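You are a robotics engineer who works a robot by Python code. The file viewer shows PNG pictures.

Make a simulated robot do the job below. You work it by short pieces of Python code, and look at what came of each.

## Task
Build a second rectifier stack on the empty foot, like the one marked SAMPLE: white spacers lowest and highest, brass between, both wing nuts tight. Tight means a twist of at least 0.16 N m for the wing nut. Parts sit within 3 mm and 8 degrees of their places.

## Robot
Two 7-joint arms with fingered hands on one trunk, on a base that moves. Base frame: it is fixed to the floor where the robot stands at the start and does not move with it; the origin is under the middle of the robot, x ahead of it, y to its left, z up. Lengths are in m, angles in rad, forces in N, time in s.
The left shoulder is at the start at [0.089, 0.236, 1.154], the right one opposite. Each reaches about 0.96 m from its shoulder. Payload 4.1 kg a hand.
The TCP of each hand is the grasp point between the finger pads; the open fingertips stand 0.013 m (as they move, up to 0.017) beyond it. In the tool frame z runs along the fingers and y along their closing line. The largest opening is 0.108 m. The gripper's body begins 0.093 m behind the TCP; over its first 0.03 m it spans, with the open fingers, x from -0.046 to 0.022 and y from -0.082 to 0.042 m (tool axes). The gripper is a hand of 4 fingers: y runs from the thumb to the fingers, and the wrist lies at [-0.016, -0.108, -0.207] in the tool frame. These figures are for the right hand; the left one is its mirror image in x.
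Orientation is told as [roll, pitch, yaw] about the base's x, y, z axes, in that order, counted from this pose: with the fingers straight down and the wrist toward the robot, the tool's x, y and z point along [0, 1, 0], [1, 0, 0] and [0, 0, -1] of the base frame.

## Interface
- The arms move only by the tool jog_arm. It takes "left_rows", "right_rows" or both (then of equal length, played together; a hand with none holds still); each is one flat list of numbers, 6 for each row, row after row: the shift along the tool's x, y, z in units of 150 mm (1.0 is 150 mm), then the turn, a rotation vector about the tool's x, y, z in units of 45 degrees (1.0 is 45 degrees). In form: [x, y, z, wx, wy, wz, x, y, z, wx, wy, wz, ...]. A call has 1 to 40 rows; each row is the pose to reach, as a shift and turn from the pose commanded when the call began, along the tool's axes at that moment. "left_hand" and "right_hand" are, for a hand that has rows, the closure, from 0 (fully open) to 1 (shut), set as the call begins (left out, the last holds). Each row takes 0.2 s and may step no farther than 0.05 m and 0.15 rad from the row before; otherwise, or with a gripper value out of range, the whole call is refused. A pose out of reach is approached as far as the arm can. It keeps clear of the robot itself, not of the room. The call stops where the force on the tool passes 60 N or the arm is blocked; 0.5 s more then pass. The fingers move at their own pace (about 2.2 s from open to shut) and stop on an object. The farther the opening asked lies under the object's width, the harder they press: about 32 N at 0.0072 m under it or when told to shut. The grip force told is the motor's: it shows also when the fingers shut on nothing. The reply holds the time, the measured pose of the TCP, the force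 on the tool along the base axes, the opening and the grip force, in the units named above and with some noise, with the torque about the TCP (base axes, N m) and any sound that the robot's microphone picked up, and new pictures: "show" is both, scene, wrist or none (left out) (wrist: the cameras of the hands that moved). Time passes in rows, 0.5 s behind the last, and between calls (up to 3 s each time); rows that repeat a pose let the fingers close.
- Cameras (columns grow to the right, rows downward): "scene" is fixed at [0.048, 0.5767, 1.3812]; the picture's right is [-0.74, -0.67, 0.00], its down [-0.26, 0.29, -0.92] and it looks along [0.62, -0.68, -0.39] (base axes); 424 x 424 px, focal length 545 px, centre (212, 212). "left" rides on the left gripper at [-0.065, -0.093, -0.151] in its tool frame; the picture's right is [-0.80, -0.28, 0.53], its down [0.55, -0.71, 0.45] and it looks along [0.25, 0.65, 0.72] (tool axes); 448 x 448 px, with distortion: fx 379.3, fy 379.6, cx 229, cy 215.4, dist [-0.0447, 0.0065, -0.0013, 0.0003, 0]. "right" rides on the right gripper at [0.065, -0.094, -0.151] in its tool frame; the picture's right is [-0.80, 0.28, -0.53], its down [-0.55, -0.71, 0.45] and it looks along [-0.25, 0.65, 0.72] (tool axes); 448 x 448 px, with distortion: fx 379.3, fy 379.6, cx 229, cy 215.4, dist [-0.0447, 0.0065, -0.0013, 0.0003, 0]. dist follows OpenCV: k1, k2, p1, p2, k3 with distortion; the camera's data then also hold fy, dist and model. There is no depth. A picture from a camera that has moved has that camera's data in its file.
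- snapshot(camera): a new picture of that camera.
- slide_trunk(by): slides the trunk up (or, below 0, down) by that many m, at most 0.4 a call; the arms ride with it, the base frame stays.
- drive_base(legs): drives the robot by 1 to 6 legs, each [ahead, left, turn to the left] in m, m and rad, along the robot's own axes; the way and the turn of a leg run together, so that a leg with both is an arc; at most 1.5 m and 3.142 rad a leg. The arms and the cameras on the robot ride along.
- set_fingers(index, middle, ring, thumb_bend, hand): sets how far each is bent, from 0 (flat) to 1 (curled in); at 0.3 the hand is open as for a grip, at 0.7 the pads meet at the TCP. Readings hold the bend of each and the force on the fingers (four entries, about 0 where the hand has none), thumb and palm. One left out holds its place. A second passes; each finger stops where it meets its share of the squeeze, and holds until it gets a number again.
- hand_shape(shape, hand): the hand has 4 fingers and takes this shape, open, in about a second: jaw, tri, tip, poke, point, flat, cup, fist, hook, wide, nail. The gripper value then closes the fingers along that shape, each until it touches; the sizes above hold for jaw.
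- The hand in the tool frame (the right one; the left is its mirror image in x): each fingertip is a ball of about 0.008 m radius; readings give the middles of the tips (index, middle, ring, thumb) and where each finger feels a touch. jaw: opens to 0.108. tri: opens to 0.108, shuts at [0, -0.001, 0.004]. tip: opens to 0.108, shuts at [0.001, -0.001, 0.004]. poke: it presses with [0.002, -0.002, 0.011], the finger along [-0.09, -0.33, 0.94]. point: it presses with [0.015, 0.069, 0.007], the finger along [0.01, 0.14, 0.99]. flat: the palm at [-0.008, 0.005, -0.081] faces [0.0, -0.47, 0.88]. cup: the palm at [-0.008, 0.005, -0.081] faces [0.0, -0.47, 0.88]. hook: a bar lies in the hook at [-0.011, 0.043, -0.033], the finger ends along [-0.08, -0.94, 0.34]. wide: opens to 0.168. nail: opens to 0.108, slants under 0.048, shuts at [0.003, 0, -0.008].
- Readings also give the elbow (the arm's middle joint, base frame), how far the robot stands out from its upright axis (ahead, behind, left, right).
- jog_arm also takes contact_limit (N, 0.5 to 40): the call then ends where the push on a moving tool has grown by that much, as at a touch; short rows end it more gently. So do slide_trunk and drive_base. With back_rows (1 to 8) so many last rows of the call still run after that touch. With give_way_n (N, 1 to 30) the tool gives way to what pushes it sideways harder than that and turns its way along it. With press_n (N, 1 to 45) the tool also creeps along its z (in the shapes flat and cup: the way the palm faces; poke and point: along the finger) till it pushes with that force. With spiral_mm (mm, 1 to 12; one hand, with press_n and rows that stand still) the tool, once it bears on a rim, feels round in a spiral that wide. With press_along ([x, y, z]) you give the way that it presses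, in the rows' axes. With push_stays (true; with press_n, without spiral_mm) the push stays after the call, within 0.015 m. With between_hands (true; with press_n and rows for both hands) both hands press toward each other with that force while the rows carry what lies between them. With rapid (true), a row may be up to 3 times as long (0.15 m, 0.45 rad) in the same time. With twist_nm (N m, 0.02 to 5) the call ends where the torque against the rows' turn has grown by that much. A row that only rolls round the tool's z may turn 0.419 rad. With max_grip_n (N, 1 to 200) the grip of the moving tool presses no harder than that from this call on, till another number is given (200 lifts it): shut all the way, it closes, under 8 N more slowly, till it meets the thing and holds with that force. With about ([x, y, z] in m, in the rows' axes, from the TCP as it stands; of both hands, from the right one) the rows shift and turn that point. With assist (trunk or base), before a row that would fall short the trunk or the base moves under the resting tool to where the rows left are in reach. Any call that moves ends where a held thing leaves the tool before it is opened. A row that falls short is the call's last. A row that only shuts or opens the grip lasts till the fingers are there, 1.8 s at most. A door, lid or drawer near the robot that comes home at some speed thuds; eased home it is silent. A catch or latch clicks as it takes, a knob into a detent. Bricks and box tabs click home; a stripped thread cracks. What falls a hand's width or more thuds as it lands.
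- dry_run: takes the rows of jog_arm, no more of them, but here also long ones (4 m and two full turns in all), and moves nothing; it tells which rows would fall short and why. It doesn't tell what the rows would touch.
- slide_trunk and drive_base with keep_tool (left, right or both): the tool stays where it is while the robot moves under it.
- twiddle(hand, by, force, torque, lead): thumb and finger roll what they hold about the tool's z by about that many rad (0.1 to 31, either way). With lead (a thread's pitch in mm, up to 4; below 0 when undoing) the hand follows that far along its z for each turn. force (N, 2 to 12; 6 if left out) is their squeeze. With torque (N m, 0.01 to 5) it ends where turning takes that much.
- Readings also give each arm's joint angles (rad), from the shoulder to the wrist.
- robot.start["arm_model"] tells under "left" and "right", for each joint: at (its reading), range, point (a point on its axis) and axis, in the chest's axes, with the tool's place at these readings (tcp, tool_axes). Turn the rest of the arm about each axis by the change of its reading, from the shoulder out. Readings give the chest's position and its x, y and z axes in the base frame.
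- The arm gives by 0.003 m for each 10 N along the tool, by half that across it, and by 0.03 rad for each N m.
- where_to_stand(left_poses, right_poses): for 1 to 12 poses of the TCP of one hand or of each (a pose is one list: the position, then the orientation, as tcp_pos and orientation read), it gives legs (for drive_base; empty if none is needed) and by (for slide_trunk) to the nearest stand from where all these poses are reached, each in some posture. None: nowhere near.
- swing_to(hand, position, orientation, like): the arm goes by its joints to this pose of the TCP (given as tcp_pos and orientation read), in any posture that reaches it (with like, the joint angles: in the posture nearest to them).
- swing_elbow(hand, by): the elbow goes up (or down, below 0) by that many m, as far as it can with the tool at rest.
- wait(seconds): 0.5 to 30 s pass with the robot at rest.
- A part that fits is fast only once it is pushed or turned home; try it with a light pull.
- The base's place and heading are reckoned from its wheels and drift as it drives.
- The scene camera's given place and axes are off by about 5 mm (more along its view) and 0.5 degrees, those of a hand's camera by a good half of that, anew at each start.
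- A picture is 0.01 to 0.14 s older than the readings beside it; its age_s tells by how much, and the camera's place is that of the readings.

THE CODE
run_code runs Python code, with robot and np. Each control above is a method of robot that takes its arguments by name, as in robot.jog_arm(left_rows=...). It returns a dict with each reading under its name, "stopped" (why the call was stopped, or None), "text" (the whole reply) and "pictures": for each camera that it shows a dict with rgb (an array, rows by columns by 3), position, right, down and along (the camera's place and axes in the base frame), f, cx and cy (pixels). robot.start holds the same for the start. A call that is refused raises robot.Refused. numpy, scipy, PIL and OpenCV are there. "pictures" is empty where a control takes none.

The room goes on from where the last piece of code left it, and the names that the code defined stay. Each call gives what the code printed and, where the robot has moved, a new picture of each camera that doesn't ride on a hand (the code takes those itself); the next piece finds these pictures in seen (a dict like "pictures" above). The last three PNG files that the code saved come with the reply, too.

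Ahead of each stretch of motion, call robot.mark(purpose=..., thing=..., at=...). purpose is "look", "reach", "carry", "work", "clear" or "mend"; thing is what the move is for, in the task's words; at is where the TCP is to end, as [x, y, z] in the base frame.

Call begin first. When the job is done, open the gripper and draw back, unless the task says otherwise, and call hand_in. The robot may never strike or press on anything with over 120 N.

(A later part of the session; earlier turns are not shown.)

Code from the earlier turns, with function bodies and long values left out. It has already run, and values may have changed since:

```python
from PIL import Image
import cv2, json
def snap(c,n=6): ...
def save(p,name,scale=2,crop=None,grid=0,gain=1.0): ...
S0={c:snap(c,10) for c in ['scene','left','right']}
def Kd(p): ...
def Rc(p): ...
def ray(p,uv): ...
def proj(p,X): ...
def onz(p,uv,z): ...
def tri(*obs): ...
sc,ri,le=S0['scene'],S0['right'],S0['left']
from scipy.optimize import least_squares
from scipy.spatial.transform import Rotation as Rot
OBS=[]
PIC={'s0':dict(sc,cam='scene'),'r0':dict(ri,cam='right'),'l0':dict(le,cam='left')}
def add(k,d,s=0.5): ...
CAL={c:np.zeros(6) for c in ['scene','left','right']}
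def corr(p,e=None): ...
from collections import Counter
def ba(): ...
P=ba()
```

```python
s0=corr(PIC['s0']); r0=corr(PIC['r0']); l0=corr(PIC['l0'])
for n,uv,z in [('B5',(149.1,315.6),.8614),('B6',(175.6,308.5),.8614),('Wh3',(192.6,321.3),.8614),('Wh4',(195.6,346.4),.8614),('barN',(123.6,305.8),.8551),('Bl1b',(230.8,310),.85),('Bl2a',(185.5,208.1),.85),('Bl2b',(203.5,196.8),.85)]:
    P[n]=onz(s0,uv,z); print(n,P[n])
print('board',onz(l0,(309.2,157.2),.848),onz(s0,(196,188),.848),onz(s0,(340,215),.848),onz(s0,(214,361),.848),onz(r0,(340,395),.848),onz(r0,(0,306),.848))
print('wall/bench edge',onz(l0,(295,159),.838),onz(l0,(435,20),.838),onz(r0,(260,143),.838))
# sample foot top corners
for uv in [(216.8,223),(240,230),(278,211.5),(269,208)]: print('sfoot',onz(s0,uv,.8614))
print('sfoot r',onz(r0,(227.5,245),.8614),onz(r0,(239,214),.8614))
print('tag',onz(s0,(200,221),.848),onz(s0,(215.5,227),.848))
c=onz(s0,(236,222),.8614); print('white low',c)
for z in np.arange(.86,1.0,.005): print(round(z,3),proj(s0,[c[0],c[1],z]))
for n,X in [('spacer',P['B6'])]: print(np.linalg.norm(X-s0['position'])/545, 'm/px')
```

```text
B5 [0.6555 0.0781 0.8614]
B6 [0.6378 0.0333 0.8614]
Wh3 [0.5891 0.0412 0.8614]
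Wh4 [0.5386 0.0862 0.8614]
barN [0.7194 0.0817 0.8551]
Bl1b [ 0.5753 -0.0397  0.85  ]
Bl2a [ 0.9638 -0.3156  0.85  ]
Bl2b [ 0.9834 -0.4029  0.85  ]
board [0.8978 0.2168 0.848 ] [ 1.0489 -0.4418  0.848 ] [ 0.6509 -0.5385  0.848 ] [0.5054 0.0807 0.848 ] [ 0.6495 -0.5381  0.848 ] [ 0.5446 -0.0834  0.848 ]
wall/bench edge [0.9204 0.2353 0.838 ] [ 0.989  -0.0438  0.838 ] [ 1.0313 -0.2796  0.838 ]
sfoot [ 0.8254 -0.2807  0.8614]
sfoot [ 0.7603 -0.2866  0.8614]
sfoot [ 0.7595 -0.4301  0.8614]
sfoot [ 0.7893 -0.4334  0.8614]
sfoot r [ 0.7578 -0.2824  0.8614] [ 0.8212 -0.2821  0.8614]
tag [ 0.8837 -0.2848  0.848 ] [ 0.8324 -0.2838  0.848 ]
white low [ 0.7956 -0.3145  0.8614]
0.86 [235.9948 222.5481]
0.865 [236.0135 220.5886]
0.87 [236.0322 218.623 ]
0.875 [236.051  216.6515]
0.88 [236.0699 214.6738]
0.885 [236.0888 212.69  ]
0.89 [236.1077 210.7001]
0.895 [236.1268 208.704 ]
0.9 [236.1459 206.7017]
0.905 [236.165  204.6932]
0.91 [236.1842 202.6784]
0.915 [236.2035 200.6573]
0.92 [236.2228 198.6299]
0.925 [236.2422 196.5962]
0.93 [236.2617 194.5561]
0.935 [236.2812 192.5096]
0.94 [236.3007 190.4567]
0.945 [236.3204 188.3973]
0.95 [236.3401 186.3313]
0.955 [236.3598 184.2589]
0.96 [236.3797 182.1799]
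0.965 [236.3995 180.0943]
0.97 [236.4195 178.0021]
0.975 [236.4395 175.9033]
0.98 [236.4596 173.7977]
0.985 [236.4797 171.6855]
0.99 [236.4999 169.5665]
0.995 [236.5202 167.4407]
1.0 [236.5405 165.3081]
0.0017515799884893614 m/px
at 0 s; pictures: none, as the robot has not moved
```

```python
AM=robot.start['arm_model']
R0=np.array([[0,1,0],[1,0,0],[0,0,-1.]]).T
def Rz(a): return Rot.from_rotvec([0,0,a]).as_matrix()
def Rori(o): return Rot.from_euler('xyz',o).as_matrix()@R0
def ori(R): return Rot.from_matrix(R@R0.T).as_euler('xyz')
def rod_(a,t):
    K=np.array([[0,-a[2],a[1]],[a[2],0,-a[0]],[-a[1],a[0],0]]); return np.eye(3)+np.sin(t)*K+(1-np.cos(t))*K@K
def fk(h,q):
    m=AM[h]; R=np.eye(3); t=np.zeros(3); pts=[]; axs=[]
    for i in range(7):
        a=np.array(m['axis'][i]); a/=np.linalg.norm(a); p=np.array(m['point'][i])
        pts.append(R@p+t); axs.append(R@a)
        Ri=rod_(a,q[i]-m['at'][i]); t=t+R@(p-Ri@p); R=R@Ri
    return R@np.array(m['tcp'])+t, R@np.array(m['tool_axes']).T, np.array(pts), np.array(axs)
def ik(h,p,R,q0,it=60,k0=0.1):
    rg=np.array(AM[h]['range']); mid=rg.mean(1); hw=(rg[:,1]-rg[:,0])/2; q=np.array(q0,float)
    for i in range(it):
        pp,RR,pts,axs=fk(h,q)
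        e=np.r_[p-pp,0.3*Rot.from_matrix(R@RR.T).as_rotvec()]
        J=np.r_[np.cross(axs,pp-pts).T,0.3*axs.T]
        Ji=J.T@np.linalg.inv(J@J.T+1e-4*np.eye(6))
        g=-((q-mid)/hw)**5*(k0*3 if i<it-5 else 0)
        dq=Ji@e+(np.eye(7)-np.linalg.pinv(J)@J)@g
        dq*=min(1,0.3/ (np.abs(dq).max()+1e-9)); q=np.clip(q+dq,rg[:,0],rg[:,1])
    return q,np.linalg.norm(e),np.min(np.minimum(q-rg[:,0],rg[:,1]-q))
PHI=np.radians(12.8); RB=Rz(PHI)
def uv(X): return RB.T@np.array(X)
def handR(h,yaw,lean=0,pitch=0):
    # yaw (deg) from the bench normal; lean>0: hand body leans to its ring finger side; pitch>0: body leans back to the wrist side
    s=1 if h=='right' else -1
    return Rz(PHI+np.radians(yaw))@R0@Rot.from_rotvec([0,s*np.radians(lean),0]).as_matrix()@Rot.from_rotvec([-np.radians(pitch),0,0]).as_matrix()
print(handR('right',0,20)@np.array([0,0,-1]),handR('right',0,0,20)@np.array([0,0,-1]))
for a in ['Y1','Y2','R','Bl1','Bl2']: P[a]=(P[a+'a']+P[a+'b'])/2
P['bar']=(P['barF']+P['barN'])/2; P['foot']=(P['rodLb']+P['rodRb'])/2
for n in ['Wh1','Wh2','Wh3','Wh4']+['B%d'%i for i in range(1,9)]+['W1','W2','bar','Y1','Y2','R','Bl1','Bl2','rodLt','rodRt']: print(n,uv(P[n]))
def test(h,st,poses):
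    out=[]
    for n,X,yaw,lean,pitch in poses:
        pc=RB.T@X-np.array([st[0],st[1],1.1426+st[2]]); R=RB.T@handR(h,yaw,lean,pitch)
        q=np.array(AM[h]['at'])
        for y in np.linspace(0,yaw,4): q,e,m=ik(h,pc,RB.T@handR(h,y,lean,pitch),q,25)
        out.append('%s:%s%.2f'%(n,'' if e<0.002 else 'X',m if e<0.002 else e))
    return ' '.join(out)
up=np.array([0,0,.14])
posesR=[('Wh2',P['Wh2'],-55,20,0),('B1',P['B1'],-55,20,0),('B2',P['B2'],-45,20,0),('Wh4',P['Wh4'],0,20,0),('B4',P['B4'],0,20,0),('rL',P['rodLb'],-30,20,0),('rLup',P['rodLb']+up,-30,20,0),('rR',P['rodRb'],0,20,0),('rRup',P['rodRb']+up,0,20,0),
 ('Y2',P['Y2'],0,0,0),('Bl2',P['Bl2'],0,0,0),('R',P['R'],-83,0,0),('Y1',P['Y1'],91,0,0),('Bl1',P['Bl1'],77,0,0),('f',P['foot'],0,0,0),('fup',P['foot']+up,0,0,0),('f150',P['foot']+up,150,0,0),('f180',P['foot']+up,180,0,0),('bar',P['bar'],90,0,0),('W2',P['W2'],40,0,0)]
for st in [(0.12,-0.15,0.0),(0.12,-0.15,0.12),(0.12,-0.15,0.2),(0.12,-0.28,0.12),(0.08,-0.15,0.12)]:
    print(st,test('right',st,posesR))
```

```text
[ 0.0758 -0.3335  0.9397] [-0.3335 -0.0758  0.9397]
Wh1 [ 0.7689 -0.1835  0.8614]
Wh2 [ 0.9078 -0.47    0.8614]
Wh3 [ 0.5836 -0.0904  0.8614]
Wh4 [ 0.5443 -0.0352  0.8614]
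B1 [ 0.9054 -0.1689  0.8613]
B2 [ 0.8904 -0.073   0.8613]
B3 [ 0.7505 -0.1203  0.8614]
B4 [ 0.7625 -0.0278  0.8614]
B5 [ 0.6565 -0.0691  0.8614]
B6 [ 0.6293 -0.1088  0.8614]
B7 [ 0.6925 -0.219   0.8613]
B8 [ 0.6665 -0.2727  0.8614]
W1 [ 0.8428 -0.1339  0.8567]
W2 [ 0.8165 -0.0312  0.8562]
bar [ 0.7647 -0.08    0.8551]
Y1 [ 0.7999 -0.2374  0.8576]
Y2 [ 0.8832 -0.3712  0.8499]
R [ 0.7466 -0.3617  0.8499]
Bl1 [ 0.5959 -0.1762  0.85  ]
Bl2 [ 0.8698 -0.566   0.85  ]
rodLt [ 0.5885 -0.2833  0.9848]
rodRt [ 0.5879 -0.3729  0.9843]
(0.12, -0.15, 0.0) Wh2:0.74 B1:0.76 B2:0.61 Wh4:0.39 B4:0.72 rL:0.10 rLup:0.09 rR:0.22 rRup:0.20 Y2:0.74 Bl2:0.16 R:0.45 Y1:X0.43 Bl1:X0.08 f:0.15 fup:0.16 f150:X0.51 f180:X0.84 bar:X0.33 W2:0.27
(0.12, -0.15, 0.12) Wh2:0.64 B1:0.63 B2:0.47 Wh4:0.27 B4:0.51 rL:0.10 rLup:0.09 rR:0.37 rRup:0.21 Y2:0.83 Bl2:0.10 R:0.53 Y1:X0.54 Bl1:0.40 f:0.21 fup:0.14 f150:X0.55 f180:X0.78 bar:X0.41 W2:0.23
(0.12, -0.15, 0.2) Wh2:0.61 B1:0.47 B2:0.27 Wh4:0.13 B4:0.40 rL:X0.02 rLup:0.16 rR:0.31 rRup:0.28 Y2:0.80 Bl2:X0.02 R:0.59 Y1:X0.56 Bl1:0.44 f:0.04 fup:0.20 f150:X0.06 f180:X0.12 bar:X0.55 W2:0.04
(0.12, -0.28, 0.12) Wh2:0.68 B1:X0.01 B2:X0.06 Wh4:0.33 B4:0.40 rL:0.43 rLup:0.32 rR:0.17 rRup:0.16 Y2:0.81 Bl2:0.72 R:0.47 Y1:X0.54 Bl1:0.45 f:0.37 fup:0.30 f150:X0.50 f180:X0.69 bar:X0.46 W2:X0.02
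(0.08, -0.15, 0.12) Wh2:0.77 B1:0.43 B2:0.23 Wh4:0.27 B4:0.63 rL:0.14 rLup:0.20 rR:0.45 rRup:0.32 Y2:0.57 Bl2:X0.04 R:0.54 Y1:X0.54 Bl1:0.28 f:0.27 fup:0.27 f150:X0.59 f180:X0.91 bar:X0.52 W2:X0.03
at 0 s; pictures: none, as the robot has not moved
```

```python
def flip(q):
    q=np.array(q,float); q[4]+=np.pi if q[4]<0 else -np.pi; q[5]=-q[5]; q[6]+=np.pi if q[6]<0 else -np.pi; return q
def yawrange(h,st,X,q0,lean=0):
    pc=RB.T@X-np.array([st[0],st[1],1.1426+st[2]])
    q1,e,m=ik(h,pc,RB.T@handR(h,0,lean),q0,50); res=[]
    for s in (-1,1):
        q=q1.copy(); last=None
        for y in range(0,260,15):
            q,e,m=ik(h,pc,RB.T@handR(h,s*y,lean),q,15)
            if e>0.002 or m<0.08:
                if last is not None: break
            else: last=s*y
        res.append(last)
    return res
for st in [(0.12,-0.3,0.08)]:
  for h in ['right','left']:
    for fl in (0,1):
        q0=flip(AM[h]['at']) if fl else AM[h]['at']
        print(st,h,fl,[(n,yawrange(h,st,X,q0)) for n,X in [('foot',P['foot']),('fup',P['foot']+up),('Y1',P['Y1']),('Bl1',P['Bl1']),('R',P['R']),('Y2',P['Y2']),('Bl2',P['Bl2']),('bar',P['bar']),('B1',P['B1']),('B2',P['B2']),('Wh2',P['Wh2']),('Wh4',P['Wh4'])]])
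```

```text
(0.12, -0.3, 0.08) right 0 [('foot', [-255, 135]), ('fup', [-255, 60]), ('Y1', [-75, 45]), ('Bl1', [-255, 150]), ('R', [-255, 45]), ('Y2', [-75, 15]), ('Bl2', [-105, 15]), ('bar', [-30, 45]), ('B1', [0, 15]), ('B2', [None, None]), ('Wh2', [-75, 15]), ('Wh4', [-15, 75])]
(0.12, -0.3, 0.08) right 1 [('foot', [-15, 255]), ('fup', [-30, 255]), ('Y1', [-90, 120]), ('Bl1', [-45, 255]), ('R', [-75, 225]), ('Y2', [-75, 90]), ('Bl2', [-120, 90]), ('bar', [-30, 105]), ('B1', [-15, 60]), ('B2', [None, None]), ('Wh2', [-90, 75]), ('Wh4', [-30, 180])]
(0.12, -0.3, 0.08) left 0 [('foot', [-255, 30]), ('fup', [0, 30]), ('Y1', [-150, 90]), ('Bl1', [-255, 15]), ('R', [-150, 90]), ('Y2', [-75, 45]), ('Bl2', [None, None]), ('bar', [-210, 90]), ('B1', [-75, 75]), ('B2', [-90, 105]), ('Wh2', [-30, 0]), ('Wh4', [-255, None])]
(0.12, -0.3, 0.08) left 1 [('foot', [-150, 255]), ('fup', [-60, 255]), ('Y1', [-30, 120]), ('Bl1', [-90, 255]), ('R', [-45, 105]), ('Y2', [-30, 30]), ('Bl2', [None, None]), ('bar', [-30, 255]), ('B1', [-15, 75]), ('B2', [-15, 90]), ('Wh2', [None, None]), ('Wh4', [-45, 255])]
at 0 s; pictures: none, as the robot has not moved
```

```python
def test(h,st,poses,fl=0):
    out=[]
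    for n,X,yaw,lean,pitch in poses:
        pc=RB.T@X-np.array([st[0],st[1],1.1426+st[2]])
        q=flip(AM[h]['at']) if fl else np.array(AM[h]['at'])
        for y in np.linspace(0,yaw,max(2,int(abs(yaw)/30)+1)): q,e,m=ik(h,pc,RB.T@handR(h,y,lean,pitch),q,20)
        out.append('%s:%s%.2f'%(n,'' if e<0.002 else 'X',m if e<0.002 else e))
    return ' '.join(out)
posesR=[('Wh2',P['Wh2'],-55,20,0),('Wh1',P['Wh1'],15,20,0),('B6',P['B6'],20,20,0),('B3',P['B3'],20,20,0),('B8',P['B8'],10,20,0),('rR',P['rodRb'],0,20,0),('rRup',P['rodRb']+up,0,20,0),
 ('Y2',P['Y2'],0,0,0),('Bl2',P['Bl2'],0,0,0),('R',P['R'],-83,0,0),('Y1',P['Y1'],91,0,0),('Y1-',P['Y1'],-89,0,0),('Bl1',P['Bl1'],77,0,0),('f',P['foot'],0,0,0),('fup',P['foot']+up,0,0,0),('f180',P['foot']+up,180,0,0),('f-180',P['foot']+up,-180,0,0)]
posesL=[('Wh3',P['Wh3'],-20,20,0),('Wh4',P['Wh4'],-20,20,0),('B1',P['B1'],55,20,0),('B2',P['B2'],45,20,0),('B4',P['B4'],0,20,0),('B5',P['B5'],0,20,0),('rL',P['rodLb'],-10,20,0),('rLup',P['rodLb']+up,-10,20,0),('bar',P['bar'],-90,0,0),('W1',P['W1'],0,0,0),('fup',P['foot']+up,0,0,0),('R',P['R'],-83,0,0),('Y1',P['Y1'],91,0,0),('Y1-',P['Y1'],-89,0,0),('f-180',P['foot']+up,-180,0,0)]
for st in [(0.06,-0.26,0.0),(0.06,-0.26,0.08),(0.09,-0.28,0.08),(0.09,-0.28,0.16)]:
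    print(st); print(' R0',test('right',st,posesR)); print(' R1',test('right',st,posesR,1)); print(' L0',test('left',st,posesL))
```

```text
(0.06, -0.26, 0.0)
 R0 Wh2:0.75 Wh1:0.81 B6:0.73 B3:0.75 B8:0.70 rR:0.35 rRup:0.34 Y2:0.64 Bl2:0.30 R:0.39 Y1:X0.50 Y1-:X0.17 Bl1:X0.09 f:0.44 fup:0.45 f180:X0.82 f-180:0.33
 R1 Wh2:0.57 Wh1:0.88 B6:0.61 B3:0.78 B8:0.45 rR:0.12 rRup:0.01 Y2:0.88 Bl2:0.98 R:0.27 Y1:0.77 Y1-:X0.01 Bl1:0.53 f:0.17 fup:0.08 f180:0.22 f-180:X0.23
 L0 Wh3:0.17 Wh4:0.09 B1:0.51 B2:0.59 B4:0.68 B5:0.31 rL:0.26 rLup:0.15 bar:0.74 W1:0.77 fup:0.31 R:0.79 Y1:0.19 Y1-:0.82 f-180:0.20
(0.06, -0.26, 0.08)
 R0 Wh2:0.70 Wh1:0.81 B6:0.58 B3:0.73 B8:0.55 rR:0.36 rRup:0.33 Y2:0.64 Bl2:0.28 R:0.44 Y1:X0.52 Y1-:X0.23 Bl1:0.23 f:0.44 fup:0.43 f180:X0.86 f-180:0.41
 R1 Wh2:0.71 Wh1:0.81 B6:0.73 B3:0.72 B8:0.57 rR:0.26 rRup:0.05 Y2:0.86 Bl2:1.09 R:0.04 Y1:0.68 Y1-:X0.03 Bl1:0.63 f:0.30 fup:0.11 f180:0.30 f-180:X0.23
 L0 Wh3:0.29 Wh4:0.21 B1:0.54 B2:0.73 B4:0.79 B5:0.43 rL:0.39 rLup:0.19 bar:0.81 W1:0.86 fup:0.33 R:0.72 Y1:X0.01 Y1-:0.79 f-180:0.28
(0.09, -0.28, 0.08)
 R0 Wh2:0.64 Wh1:0.87 B6:0.52 B3:0.74 B8:0.46 rR:0.30 rRup:0.24 Y2:0.84 Bl2:0.52 R:0.43 Y1:X0.52 Y1-:X0.17 Bl1:0.30 f:0.45 fup:0.37 f180:X0.73 f-180:0.46
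 R1 Wh2:0.61 Wh1:0.80 B6:0.69 B3:0.70 B8:0.50 rR:0.19 rRup:X0.02 Y2:0.88 Bl2:1.04 R:0.09 Y1:0.75 Y1-:X0.01 Bl1:0.58 f:0.25 fup:0.05 f180:0.35 f-180:X0.25
 L0 Wh3:0.21 Wh4:0.15 B1:0.57 B2:0.67 B4:0.69 B5:0.35 rL:0.29 rLup:0.08 bar:0.85 W1:0.82 fup:0.21 R:0.84 Y1:0.04 Y1-:0.93 f-180:0.34
(0.09, -0.28, 0.16)
 R0 Wh2:0.60 Wh1:0.78 B6:0.38 B3:0.65 B8:0.33 rR:0.15 rRup:0.28 Y2:0.72 Bl2:0.48 R:0.49 Y1:X0.54 Y1-:X0.23 Bl1:0.33 f:0.30 fup:0.40 f180:X0.74 f-180:0.51
 R1 Wh2:0.67 Wh1:0.73 B6:0.67 B3:0.62 B8:0.66 rR:0.37 rRup:0.08 Y2:0.78 Bl2:1.10 R:0.01 Y1:0.62 Y1-:X0.03 Bl1:0.73 f:0.43 fup:0.14 f180:0.41 f-180:X0.25
 L0 Wh3:0.38 Wh4:0.31 B1:0.51 B2:0.72 B4:0.84 B5:0.51 rL:0.46 rLup:0.18 bar:0.91 W1:0.92 fup:0.30 R:0.75 Y1:0.26 Y1-:0.82 f-180:0.40
at 0 s; pictures: none, as the robot has not moved
```

```python
ST={}
def upd(r):
    ST.update({k:v for k,v in r.items() if k not in('pictures','text')}); return r
upd(robot.start)
d=RB@np.array([0.08,-0.28,0])-np.array([0.0016,0.0028,0]); th=PHI-0.005
al=Rz(-th/2-0.005)@d
end=RB@np.array([0.08+0.527,-0.28-0.19,1.196])
robot.mark(purpose='reach',thing='white spacers',at=[float(x) for x in end])
r=upd(robot.slide_trunk(by=0.07))
r=upd(robot.drive_base(legs=[[float(al[0]),float(al[1]),float(th)]]))
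print(r['text'])
print(r['pictures']['scene']['position'])
S1={c:snap(c,6) for c in ['left','right']}
save(S1['left'],'left.png',2); save(S1['right'],'right.png',2)
```

```text
time: 3.6
left_tcp_pos: [0.6697, 0.1545, 1.1826]
left_orientation: [-0.003, 0.001, 0.224]
left_force: [0.5, -0.3, 0.1]
left_torque: [-0.04, 0.0, 0.02]
left_width: 0.1074
left_finger_force: 0.1
left_shape: jaw
left_bend: [0.3, 0.3, 0.3, 0.3]
left_finger forces: [0.1, 0.1, 0.0, 0.0, 0.0, 0.0]
left_fingertips: [[-0.0087, 0.0613, 0.0046], [0.0101, 0.0613, 0.0049], [0.0286, 0.0617, -0.0006], [0.0069, -0.061, 0.0019]]
left_joint angles: [1.031, 1.133, -0.45, 2.178, 1.161, -1.778, 1.03]
left_elbow: [0.349, 0.3299, 1.198]
right_tcp_pos: [0.6949, -0.3259, 1.197]
right_orientation: [-0.001, 0.001, 0.223]
right_force: [0.7, 0.8, 0.2]
right_torque: [-0.04, 0.02, 0.02]
right_width: 0.1076
right_finger_force: 0.2
right_shape: jaw
right_bend: [0.3, 0.3, 0.3, 0.3]
right_finger forces: [0.0, 0.1, 0.0, 0.1, 0.0, 0.1]
right_fingertips: [[0.0093, 0.0605, 0.0042], [-0.0104, 0.0618, 0.0038], [-0.0271, 0.062, -0.0003], [-0.0065, -0.0611, 0.0016]]
right_joint angles: [1.379, 1.178, -0.667, 2.056, -1.81, 1.754, -2.053]
right_elbow: [0.5943, -0.6797, 1.2909]
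trunk travel left (down, up): [-0.721, 0.219]
robot x, y, heading: [0.1399, -0.2559, 0.224]
stands out: [0.692, 0.289, 0.614, 0.586]
chest position: [0.1418, -0.257, 1.215]
chest axes: [[0.9753, 0.2209, -0.0031], [-0.2209, 0.9753, -0.0021], [0.0026, 0.0027, 1.0]]
[0.048  0.5767 1.3812]
at 4 s; pictures: scene, left.png, right.png
```

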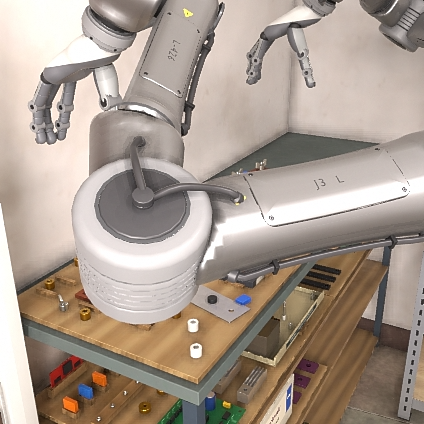

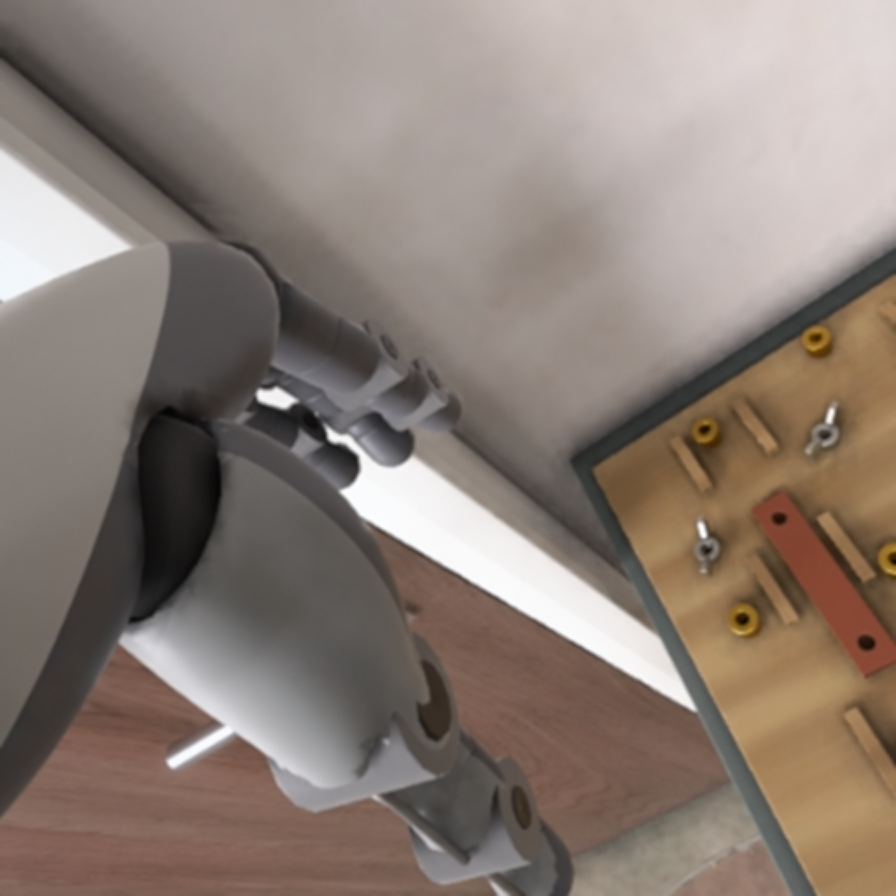

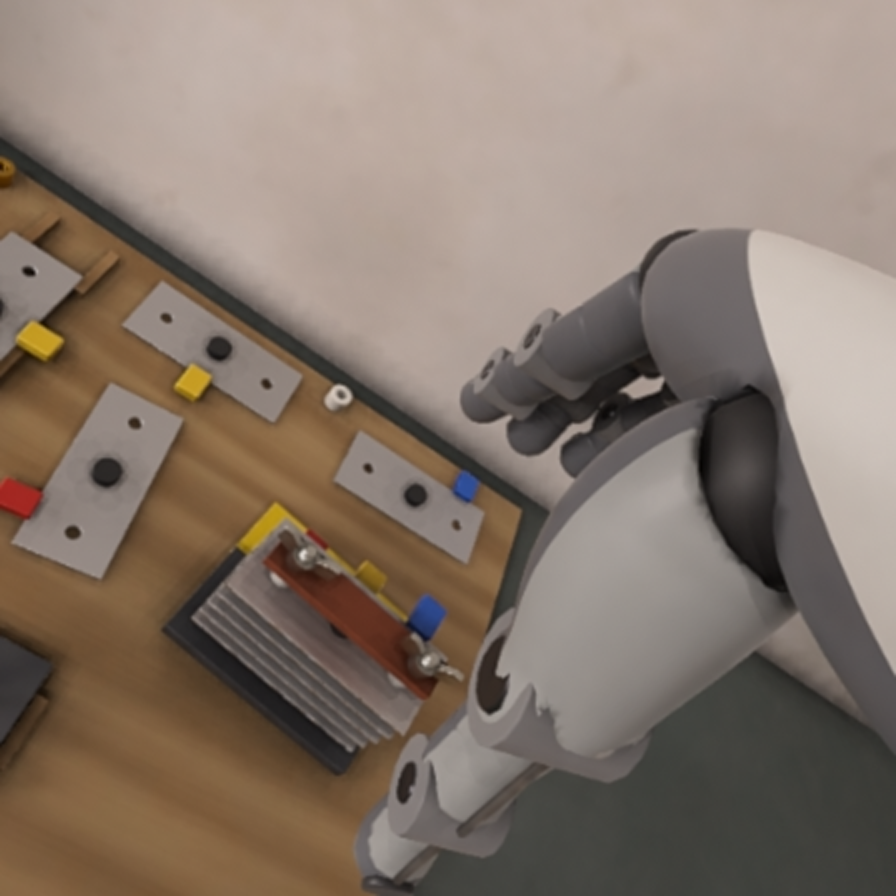

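```python
PIC['r1']=dict(S1['right'],cam='right'); PIC['l1']=dict(S1['left'],cam='left')
r1=corr(PIC['r1']); l1=corr(PIC['l1'])
def overlay(p,pts,name,scale,crop,grid=10,gain=1.0):
    save(p,name,scale,crop,grid,gain); im=np.array(Image.open(name))
    for n,X in pts.items():
        if (np.array(X)-p['position'])@p['along']<0.02: continue
        u,v=proj(p,X); c=(int((u-crop[0]+.5)*scale),int((v-crop[1]+.5)*scale))
        if abs(c[0])>5000 or abs(c[1])>5000: continue
        cv2.drawMarker(im,c,(0,255,0),cv2.MARKER_CROSS,7,1); cv2.putText(im,n,(c[0]+5,c[1]-5),0,0.35,(0,255,0),1)
    Image.fromarray(im).save(name)
overlay(r1,P,'a.png',4,(0,60,290,400),20)
overlay(l1,P,'b.png',5,(270,120,448,400),20)
save(r1,'c.png',7,(70,235,245,400),10,1.3)
```

```text
at 4 s; pictures: a.png, b.png, c.png
```

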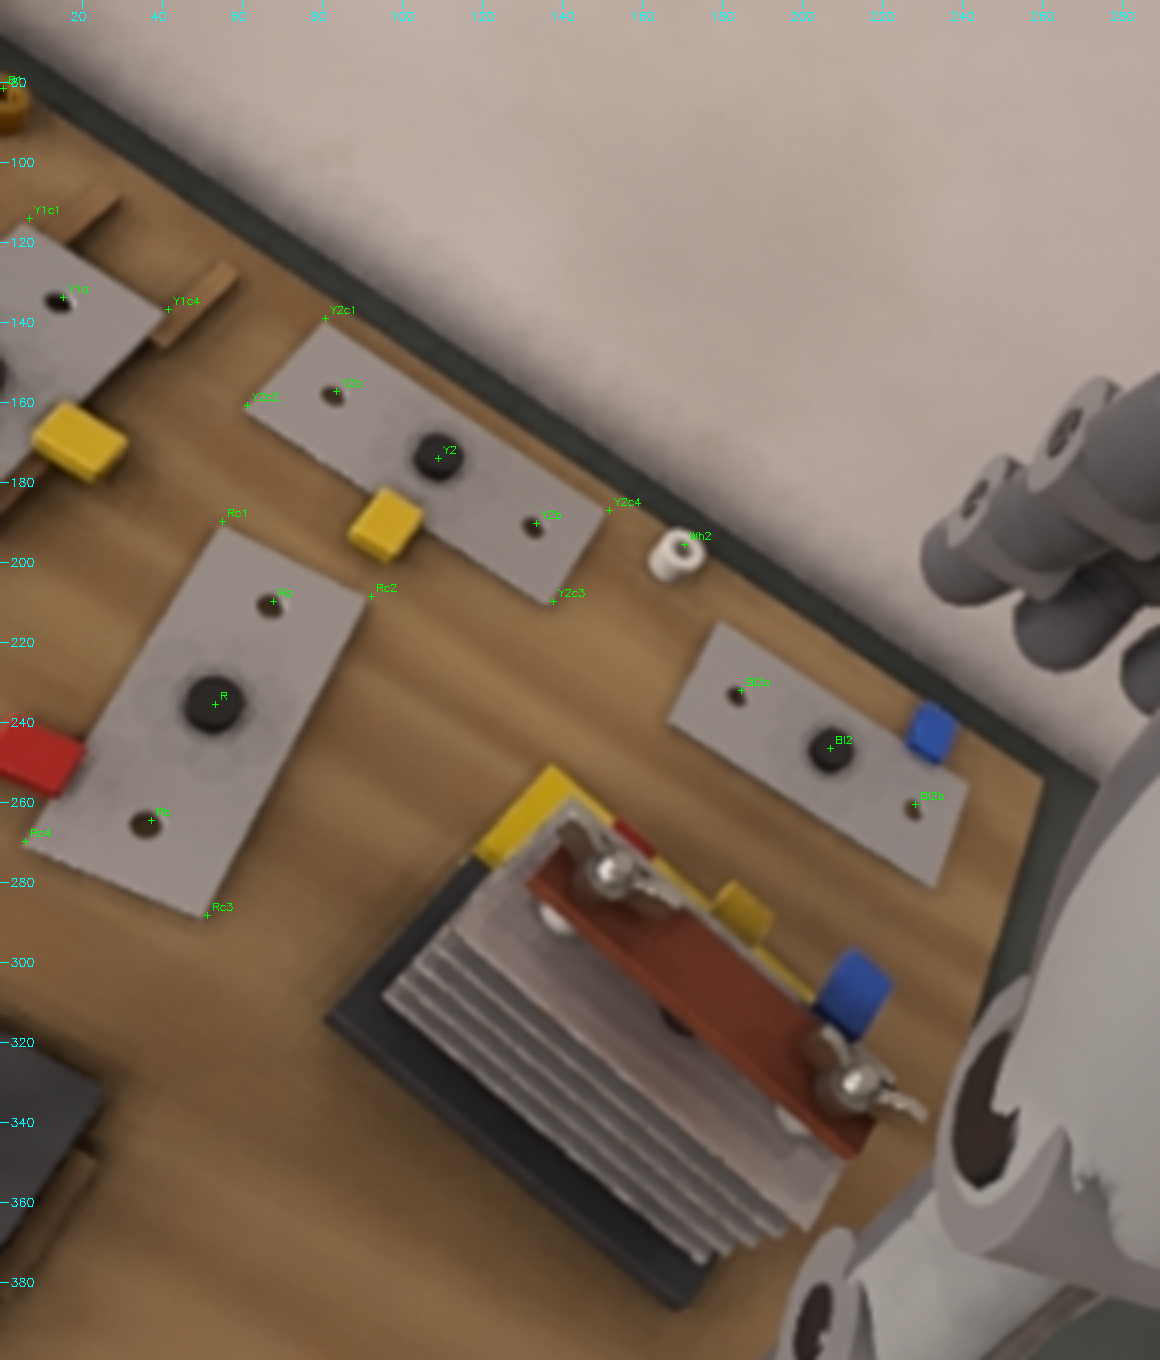

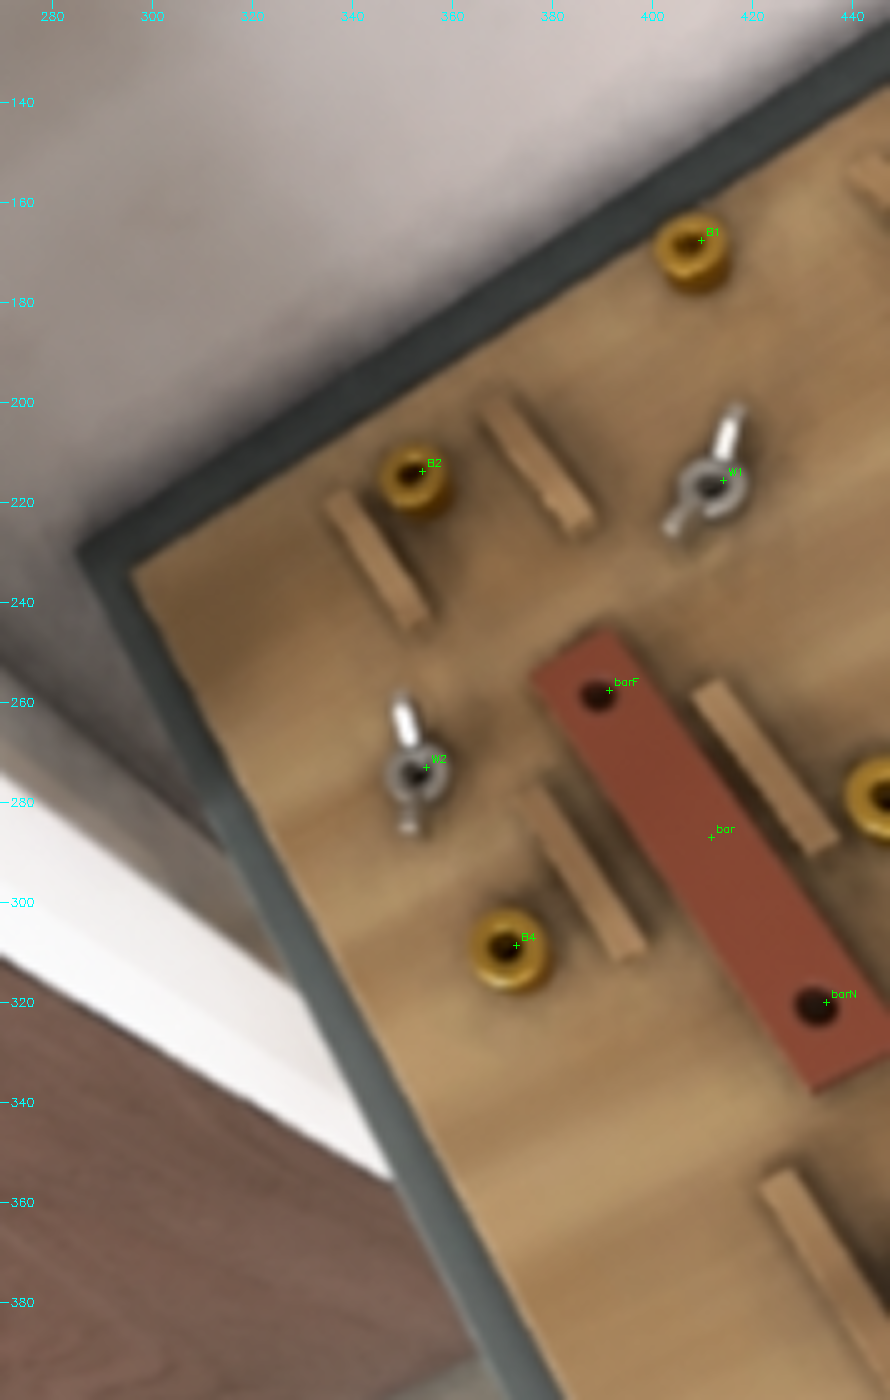

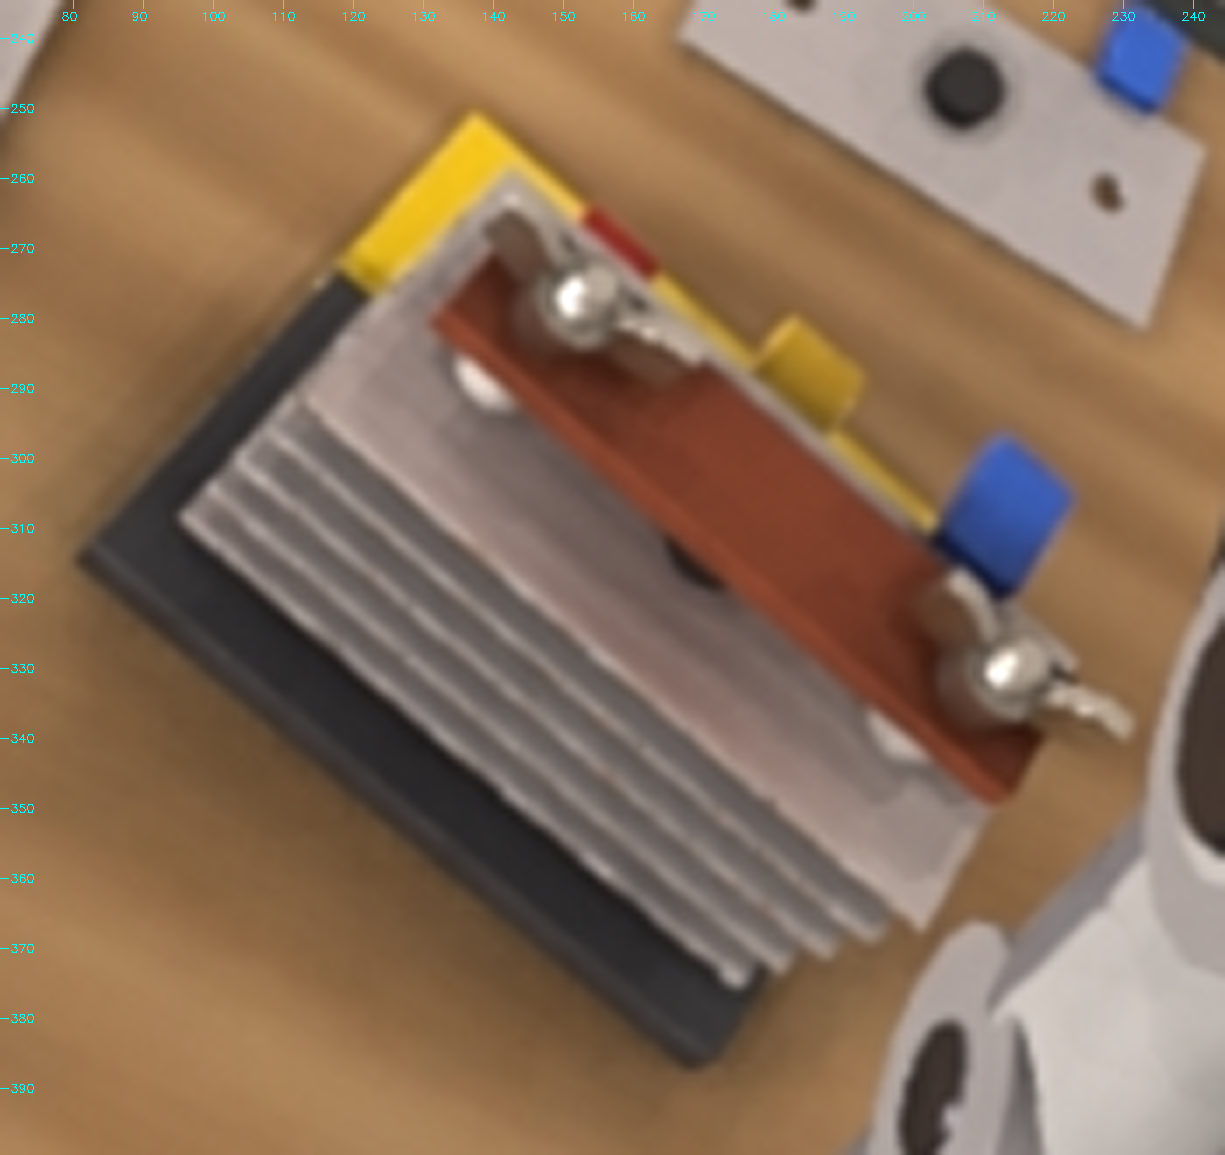

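```python
def pose_of(h,r=None):
    r=r or ST; return np.array(r[h+'_tcp_pos'],float),Rori(r[h+'_orientation'])
def par_of(h,p,R,yaw_ref=0):
    s=1 if h=='right' else -1
    M=Rz(-PHI)@R@R0.T   # = Rz(yaw) Rx(s*lean) Ry(-pitch)
    a=Rot.from_matrix(M).as_euler('ZXY',degrees=True)
    yaw=a[0]+360*np.round((yaw_ref-a[0])/360)
    return np.r_[RB.T@p,yaw,s*a[1],-a[2]]
def pose_par(h,w): return RB@np.array(w[:3]),handR(h,*w[3:6])
YAW={'left':0.,'right':0.}
def cur(h):
    w=par_of(h,*pose_of(h),YAW[h]); return w
print(par_of('right',*pose_par('right',[.5,.1,.9,-110,20,5])),par_of('left',*pose_par('left',[.5,.1,.9,50,20,-5])))
def dense(ws,blend=0.04):
    ws=[np.array(w,float) for w in ws]; W=np.array([1,1,1,.004,.004,.004]); out=[ws[0]]
    for i in range(1,len(ws)):
        a,b=ws[i-1],ws[i]
        if i<len(ws)-1:
            c=ws[i+1]; l1=np.linalg.norm((b-a)*W); l2=np.linalg.norm((c-b)*W); d=min(blend,l1*0.5,l2*0.5)
            p0=b+(a-b)*d/max(l1,1e-9); p2=b+(c-b)*d/max(l2,1e-9); s=out[-1]
            out+=[s+(p0-s)*t for t in np.linspace(0,1,30)[1:]]
            out+=[(1-t)**2*p0+2*t*(1-t)*b+t*t*p2 for t in np.linspace(0,1,20)[1:]]
        else:
            s=out[-1]; out+=[s+(b-s)*t for t in np.linspace(0,1,30)[1:]]
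    return np.array(out)
def arclen(D,v,w):
    d=np.diff(D,axis=0); return np.r_[0,np.cumsum(np.maximum(np.linalg.norm(d[:,:3],axis=1)/v,np.linalg.norm(d[:,3:],axis=1)/np.degrees(w))+1e-9)]
def sample(D,L,n):
    k=min(3.,n/2); t=np.arange(n)+.5; sp=np.minimum(1,np.minimum((t+.3)/k,(n-t+.1)/k)); s=np.cumsum(sp)/sp.sum()*L[-1]
    return np.array([np.interp(s,L,D[:,j]) for j in range(6)]).T
def torows(h,Wp):
    p0,Rr=pose_of(h); rows=[]
    for w in Wp:
        p,R=pose_par(h,w); rows+=list(Rr.T@(p-p0)/0.15)+list(Rot.from_matrix(Rr.T@R).as_rotvec()/(np.pi/4))
    return [float(x) for x in rows]
def plan(left=None,right=None,v=0.04,w=0.125,blend=0.04,hold=0,nmin=1):
    D={h:dense([cur(h)]+list(ws),blend) for h,ws in (('left',left),('right',right)) if ws is not None}
    L={h:arclen(D[h],v,w) for h in D}
    n=max(nmin,max(int(np.ceil(L[h][-1]+min(2.6,L[h][-1]))) for h in D))
    out={}
    for h in D:
        Wp=sample(D[h],L[h],n); Wp=np.vstack([Wp]+[Wp[-1:]]*hold); out[h]=Wp
    return out
def brief(r,hs=('left','right')):
    print('t',r['time'],'stopped',r['stopped'])
    for h in hs:
        print(' ',h,cur(h).round(4),'F',r[h+'_force'],'T',r[h+'_torque'],'w',r[h+'_width'],'g',r[h+'_finger_force'],'q',r[h+'_joint angles'])
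def go(left=None,right=None,lh=None,rh=None,v=0.04,w=0.125,blend=0.04,hold=0,nmin=1,dry=False,quiet=False,**kw):
    pl=plan(left,right,v,w,blend,hold,nmin); a={h+'_rows':torows(h,pl[h]) for h in pl}
    if dry:
        r=robot.dry_run(**a); print(len(list(pl.values())[0]),'rows',r['text']); return r
    if lh is not None: a['left_hand']=float(lh)
    if rh is not None: a['right_hand']=float(rh)
    r=upd(robot.jog_arm(**a,**kw))
    for h in pl: YAW[h]=pl[h][-1][3]
    if not quiet: brief(r,list(pl))
    return r
def mark(purpose,thing,w): robot.mark(purpose=purpose,thing=thing,at=[float(x) for x in RB@np.array(w[:3])])
def clo(width): return 1-width/0.108
print(cur('left'),cur('right'))
wl=np.r_[uv(P['Wh4'])[:2],0.93,-20,20,0]; wr=[0.765,-0.385,1.05,-108,0,0]
go(left=[wl],right=[wr],dry=True)
mark('reach','white spacer',wl)
upd(robot.hand_shape(shape='tip',hand='left')); r=upd(robot.hand_shape(shape='tip',hand='right'))
print(r['text'])
S2={c:snap(c,3) for c in ['left','right','scene']}
save(S2['left'],'left.png',2); save(S2['right'],'right.png',2); save(S2['scene'],'sc.png',4,(0,0,340,170))
```

```text
[   0.5    0.1    0.9 -110.    20.     5. ] [ 0.5  0.1  0.9 50.  20.  -5. ]
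[ 0.6873  0.0023  1.1826  0.0344  0.1719 -0.0573] [ 0.6054 -0.4718  1.197  -0.023  -0.0573 -0.0573]
18 rows every row is in reach
left fingertips at the last pose, as now bent (base frame): [[0.598, 0.067, 0.929], [0.602, 0.084, 0.923], [0.604, 0.103, 0.921], [0.479, 0.098, 0.926]]
right fingertips at the last pose, as now bent (base frame): [[0.835, -0.271, 1.046], [0.816, -0.27, 1.046], [0.798, -0.268, 1.05], [0.83, -0.148, 1.048]]
time: 5.4
left_tcp_pos: [0.6723, 0.1526, 1.1829]
left_orientation: [-0.001, 0.001, 0.224]
left_force: [-0.5, -1.2, 0.0]
left_torque: [-0.01, 0.01, 0.0]
left_width: 0.1039
left_finger_force: 0.1
left_shape: tip
left_bend: [0.31, 0.93, 0.95, 0.31]
left_finger forces: [0.0, 0.1, 0.1, 0.1, 0.0, 0.0]
left_fingertips: [[-0.0011, 0.0598, 0.0036], [0.0106, -0.004, -0.0512], [0.0267, -0.0082, -0.0585], [0.0069, -0.061, 0.0019]]
left_joint angles: [1.031, 1.131, -0.452, 2.176, 1.161, -1.778, 1.03]
left_elbow: [0.349, 0.3299, 1.198]
right_tcp_pos: [0.6964, -0.3293, 1.1965]
right_orientation: [0.002, 0.003, 0.222]
right_force: [0.2, 0.6, -0.2]
right_torque: [-0.01, 0.02, -0.02]
right_width: 0.0999
right_finger_force: 0.0
right_shape: tip
right_bend: [0.31, 0.9, 0.94, 0.31]
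right_finger forces: [0.1, 0.0, 0.0, 0.1, 0.1, 0.0]
right_fingertips: [[0.0009, 0.0611, 0.0033], [-0.0096, -0.0029, -0.0462], [-0.0267, -0.0074, -0.0578], [-0.0065, -0.0611, 0.0016]]
right_joint angles: [1.379, 1.176, -0.667, 2.054, -1.81, 1.754, -2.054]
right_elbow: [0.5926, -0.6801, 1.288]
trunk travel left (down, up): [-0.721, 0.219]
robot x, y, heading: [0.1399, -0.2559, 0.222]
stands out: [0.681, 0.289, 0.611, 0.588]
chest position: [0.1427, -0.258, 1.2139]
chest axes: [[0.9753, 0.2207, -0.0039], [-0.2207, 0.9753, -0.0002], [0.0038, 0.0011, 1.0]]
at 6 s; pictures: scene, left.png, right.png, sc.png
```

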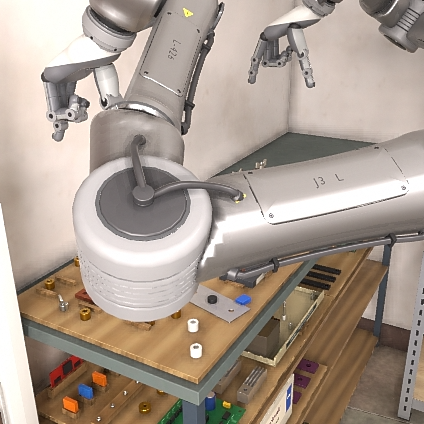

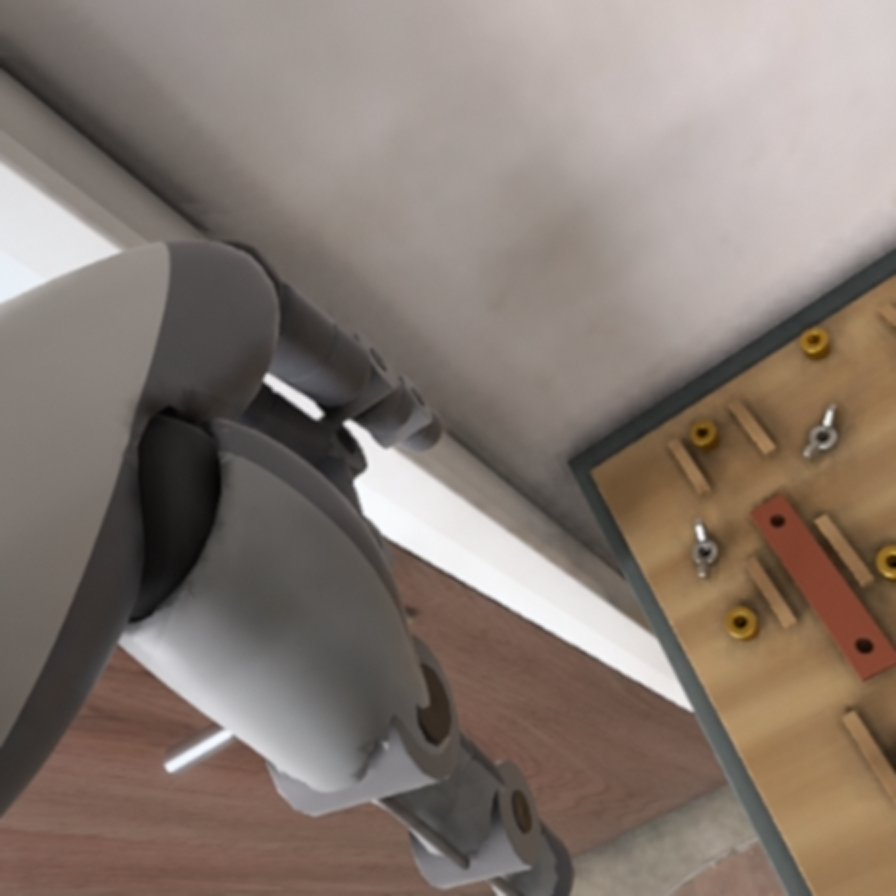

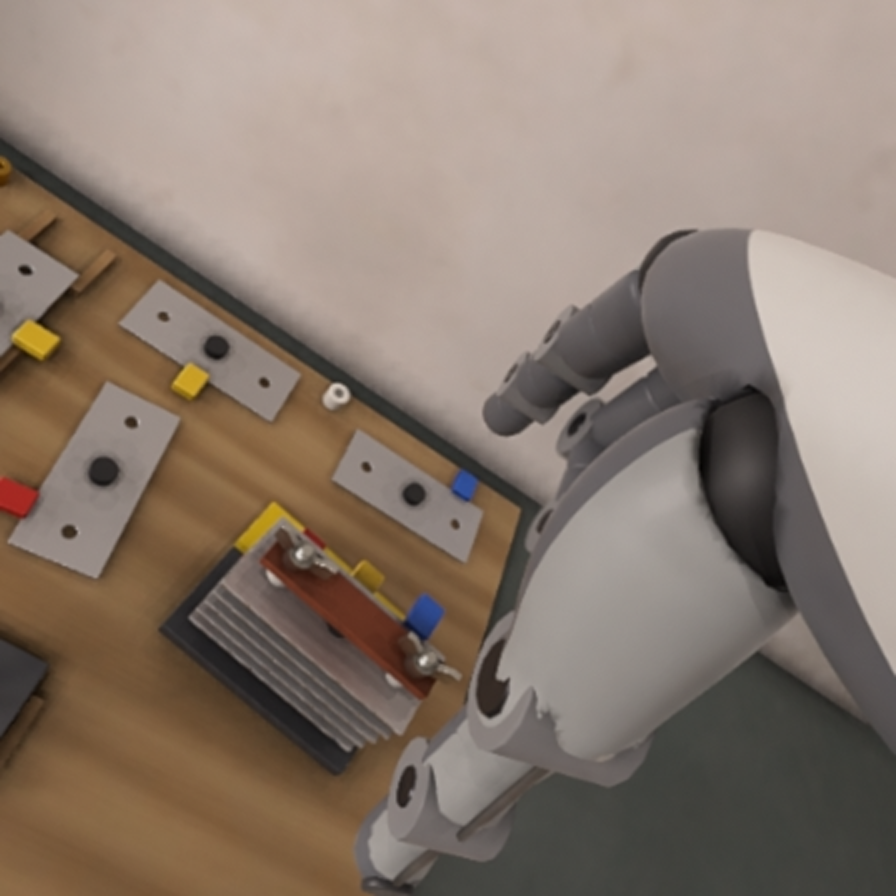

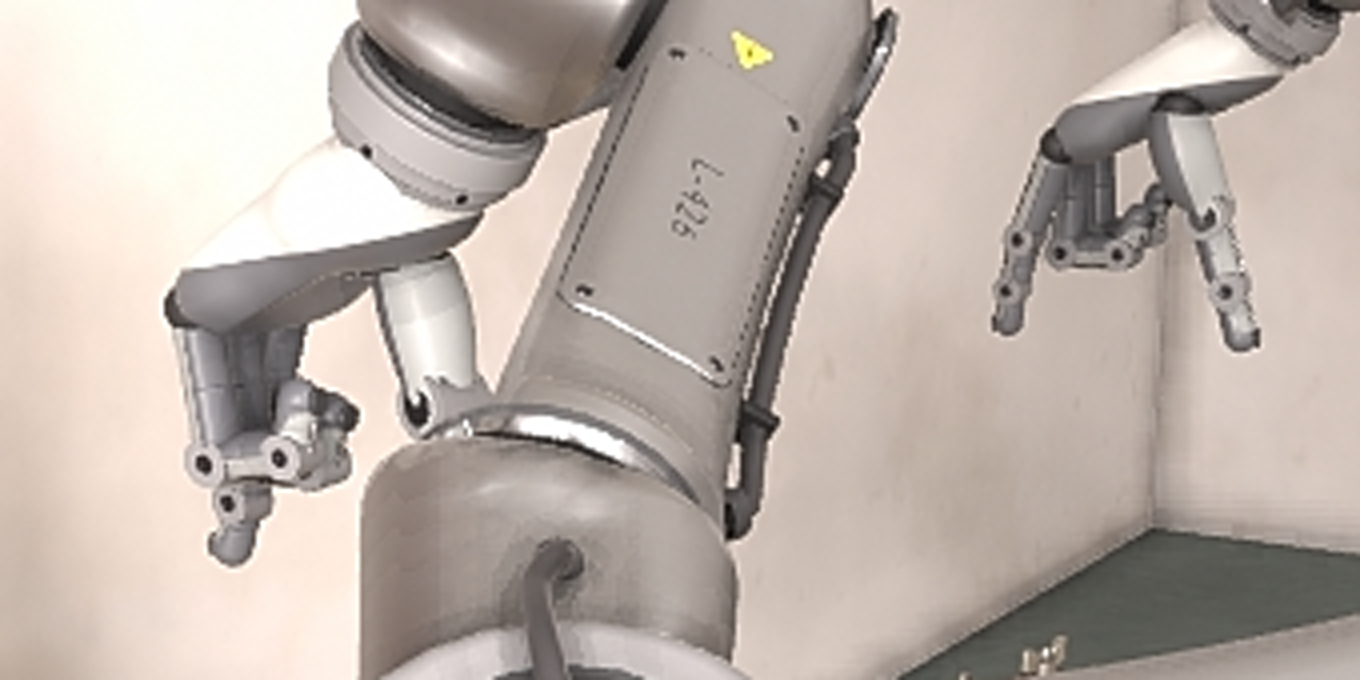

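```python
LEAN=23
def tcpw(h,X,yaw,lean=0,pitch=0,off=(0,0,0.004)):
    # X: bench coordinates of the tool point `off`
    R=RB.T@handR(h,yaw,lean,pitch); return np.r_[np.array(X)-R@np.array(off),yaw,lean,pitch]
wl=tcpw('left',np.r_[uv(P['Wh4'])[:2],0.905],-25,LEAN); wr=[0.765,-0.385,1.05,-108,0,0]
mark('look','stack marked SAMPLE',wr)
r=go(left=[wl+[0,0,0.05,0,0,0],wl],right=[wr],lh=clo(0.038),rh=clo(0.036),hold=1)
print(r['left_fingertips'],r['right_fingertips'],r['left_elbow'],r['right_elbow'],r['chest position'])
print(wl,wr)
S3={c:snap(c,6) for c in ['left','right']}
PIC['r3']=dict(S3['right'],cam='right'); PIC['l3']=dict(S3['left'],cam='left')
overlay(corr(PIC['l3']),P,'left.png',2.5,(0,0,448,448),50); overlay(corr(PIC['r3']),P,'right.png',2.5,(0,0,448,448),50)
```

```text
t 10.7 stopped None
  left [  0.5422  -0.0338   0.909  -24.988   23.0901  -0.1869] F [0.0, -0.8, 0.0] T [-0.01, -0.01, 0.03] w 0.037 g 0.0 q [0.091, 1.11, -0.284, 2.402, 1.138, -1.042, 0.59]
  right [   0.7631   -0.3852    1.0495 -107.8532    0.1146    0.2292] F [-0.1, 0.3, -0.3] T [0.01, 0.01, -0.03] w 0.0356 g 0.0 q [1.852, 0.41, -1.916, 0.838, -1.295, 1.876, -0.634]
[[0.0003, 0.0255, 0.0045], [0.0106, -0.004, -0.0512], [0.0273, -0.0079, -0.0598], [0.0013, -0.0273, 0.0034]] [[-0.0001, 0.0249, 0.0037], [-0.0099, -0.0043, -0.0512], [-0.0266, -0.0064, -0.0601], [-0.002, -0.0266, 0.0026]] [0.1346, 0.3288, 1.0389] [0.6348, -0.3669, 1.336] [0.1424, -0.2579, 1.2132]
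[  0.545   -0.0338   0.9087 -25.      23.       0.    ] [0.765, -0.385, 1.05, -108, 0, 0]
at 11 s; pictures: scene, left.png, right.png
```

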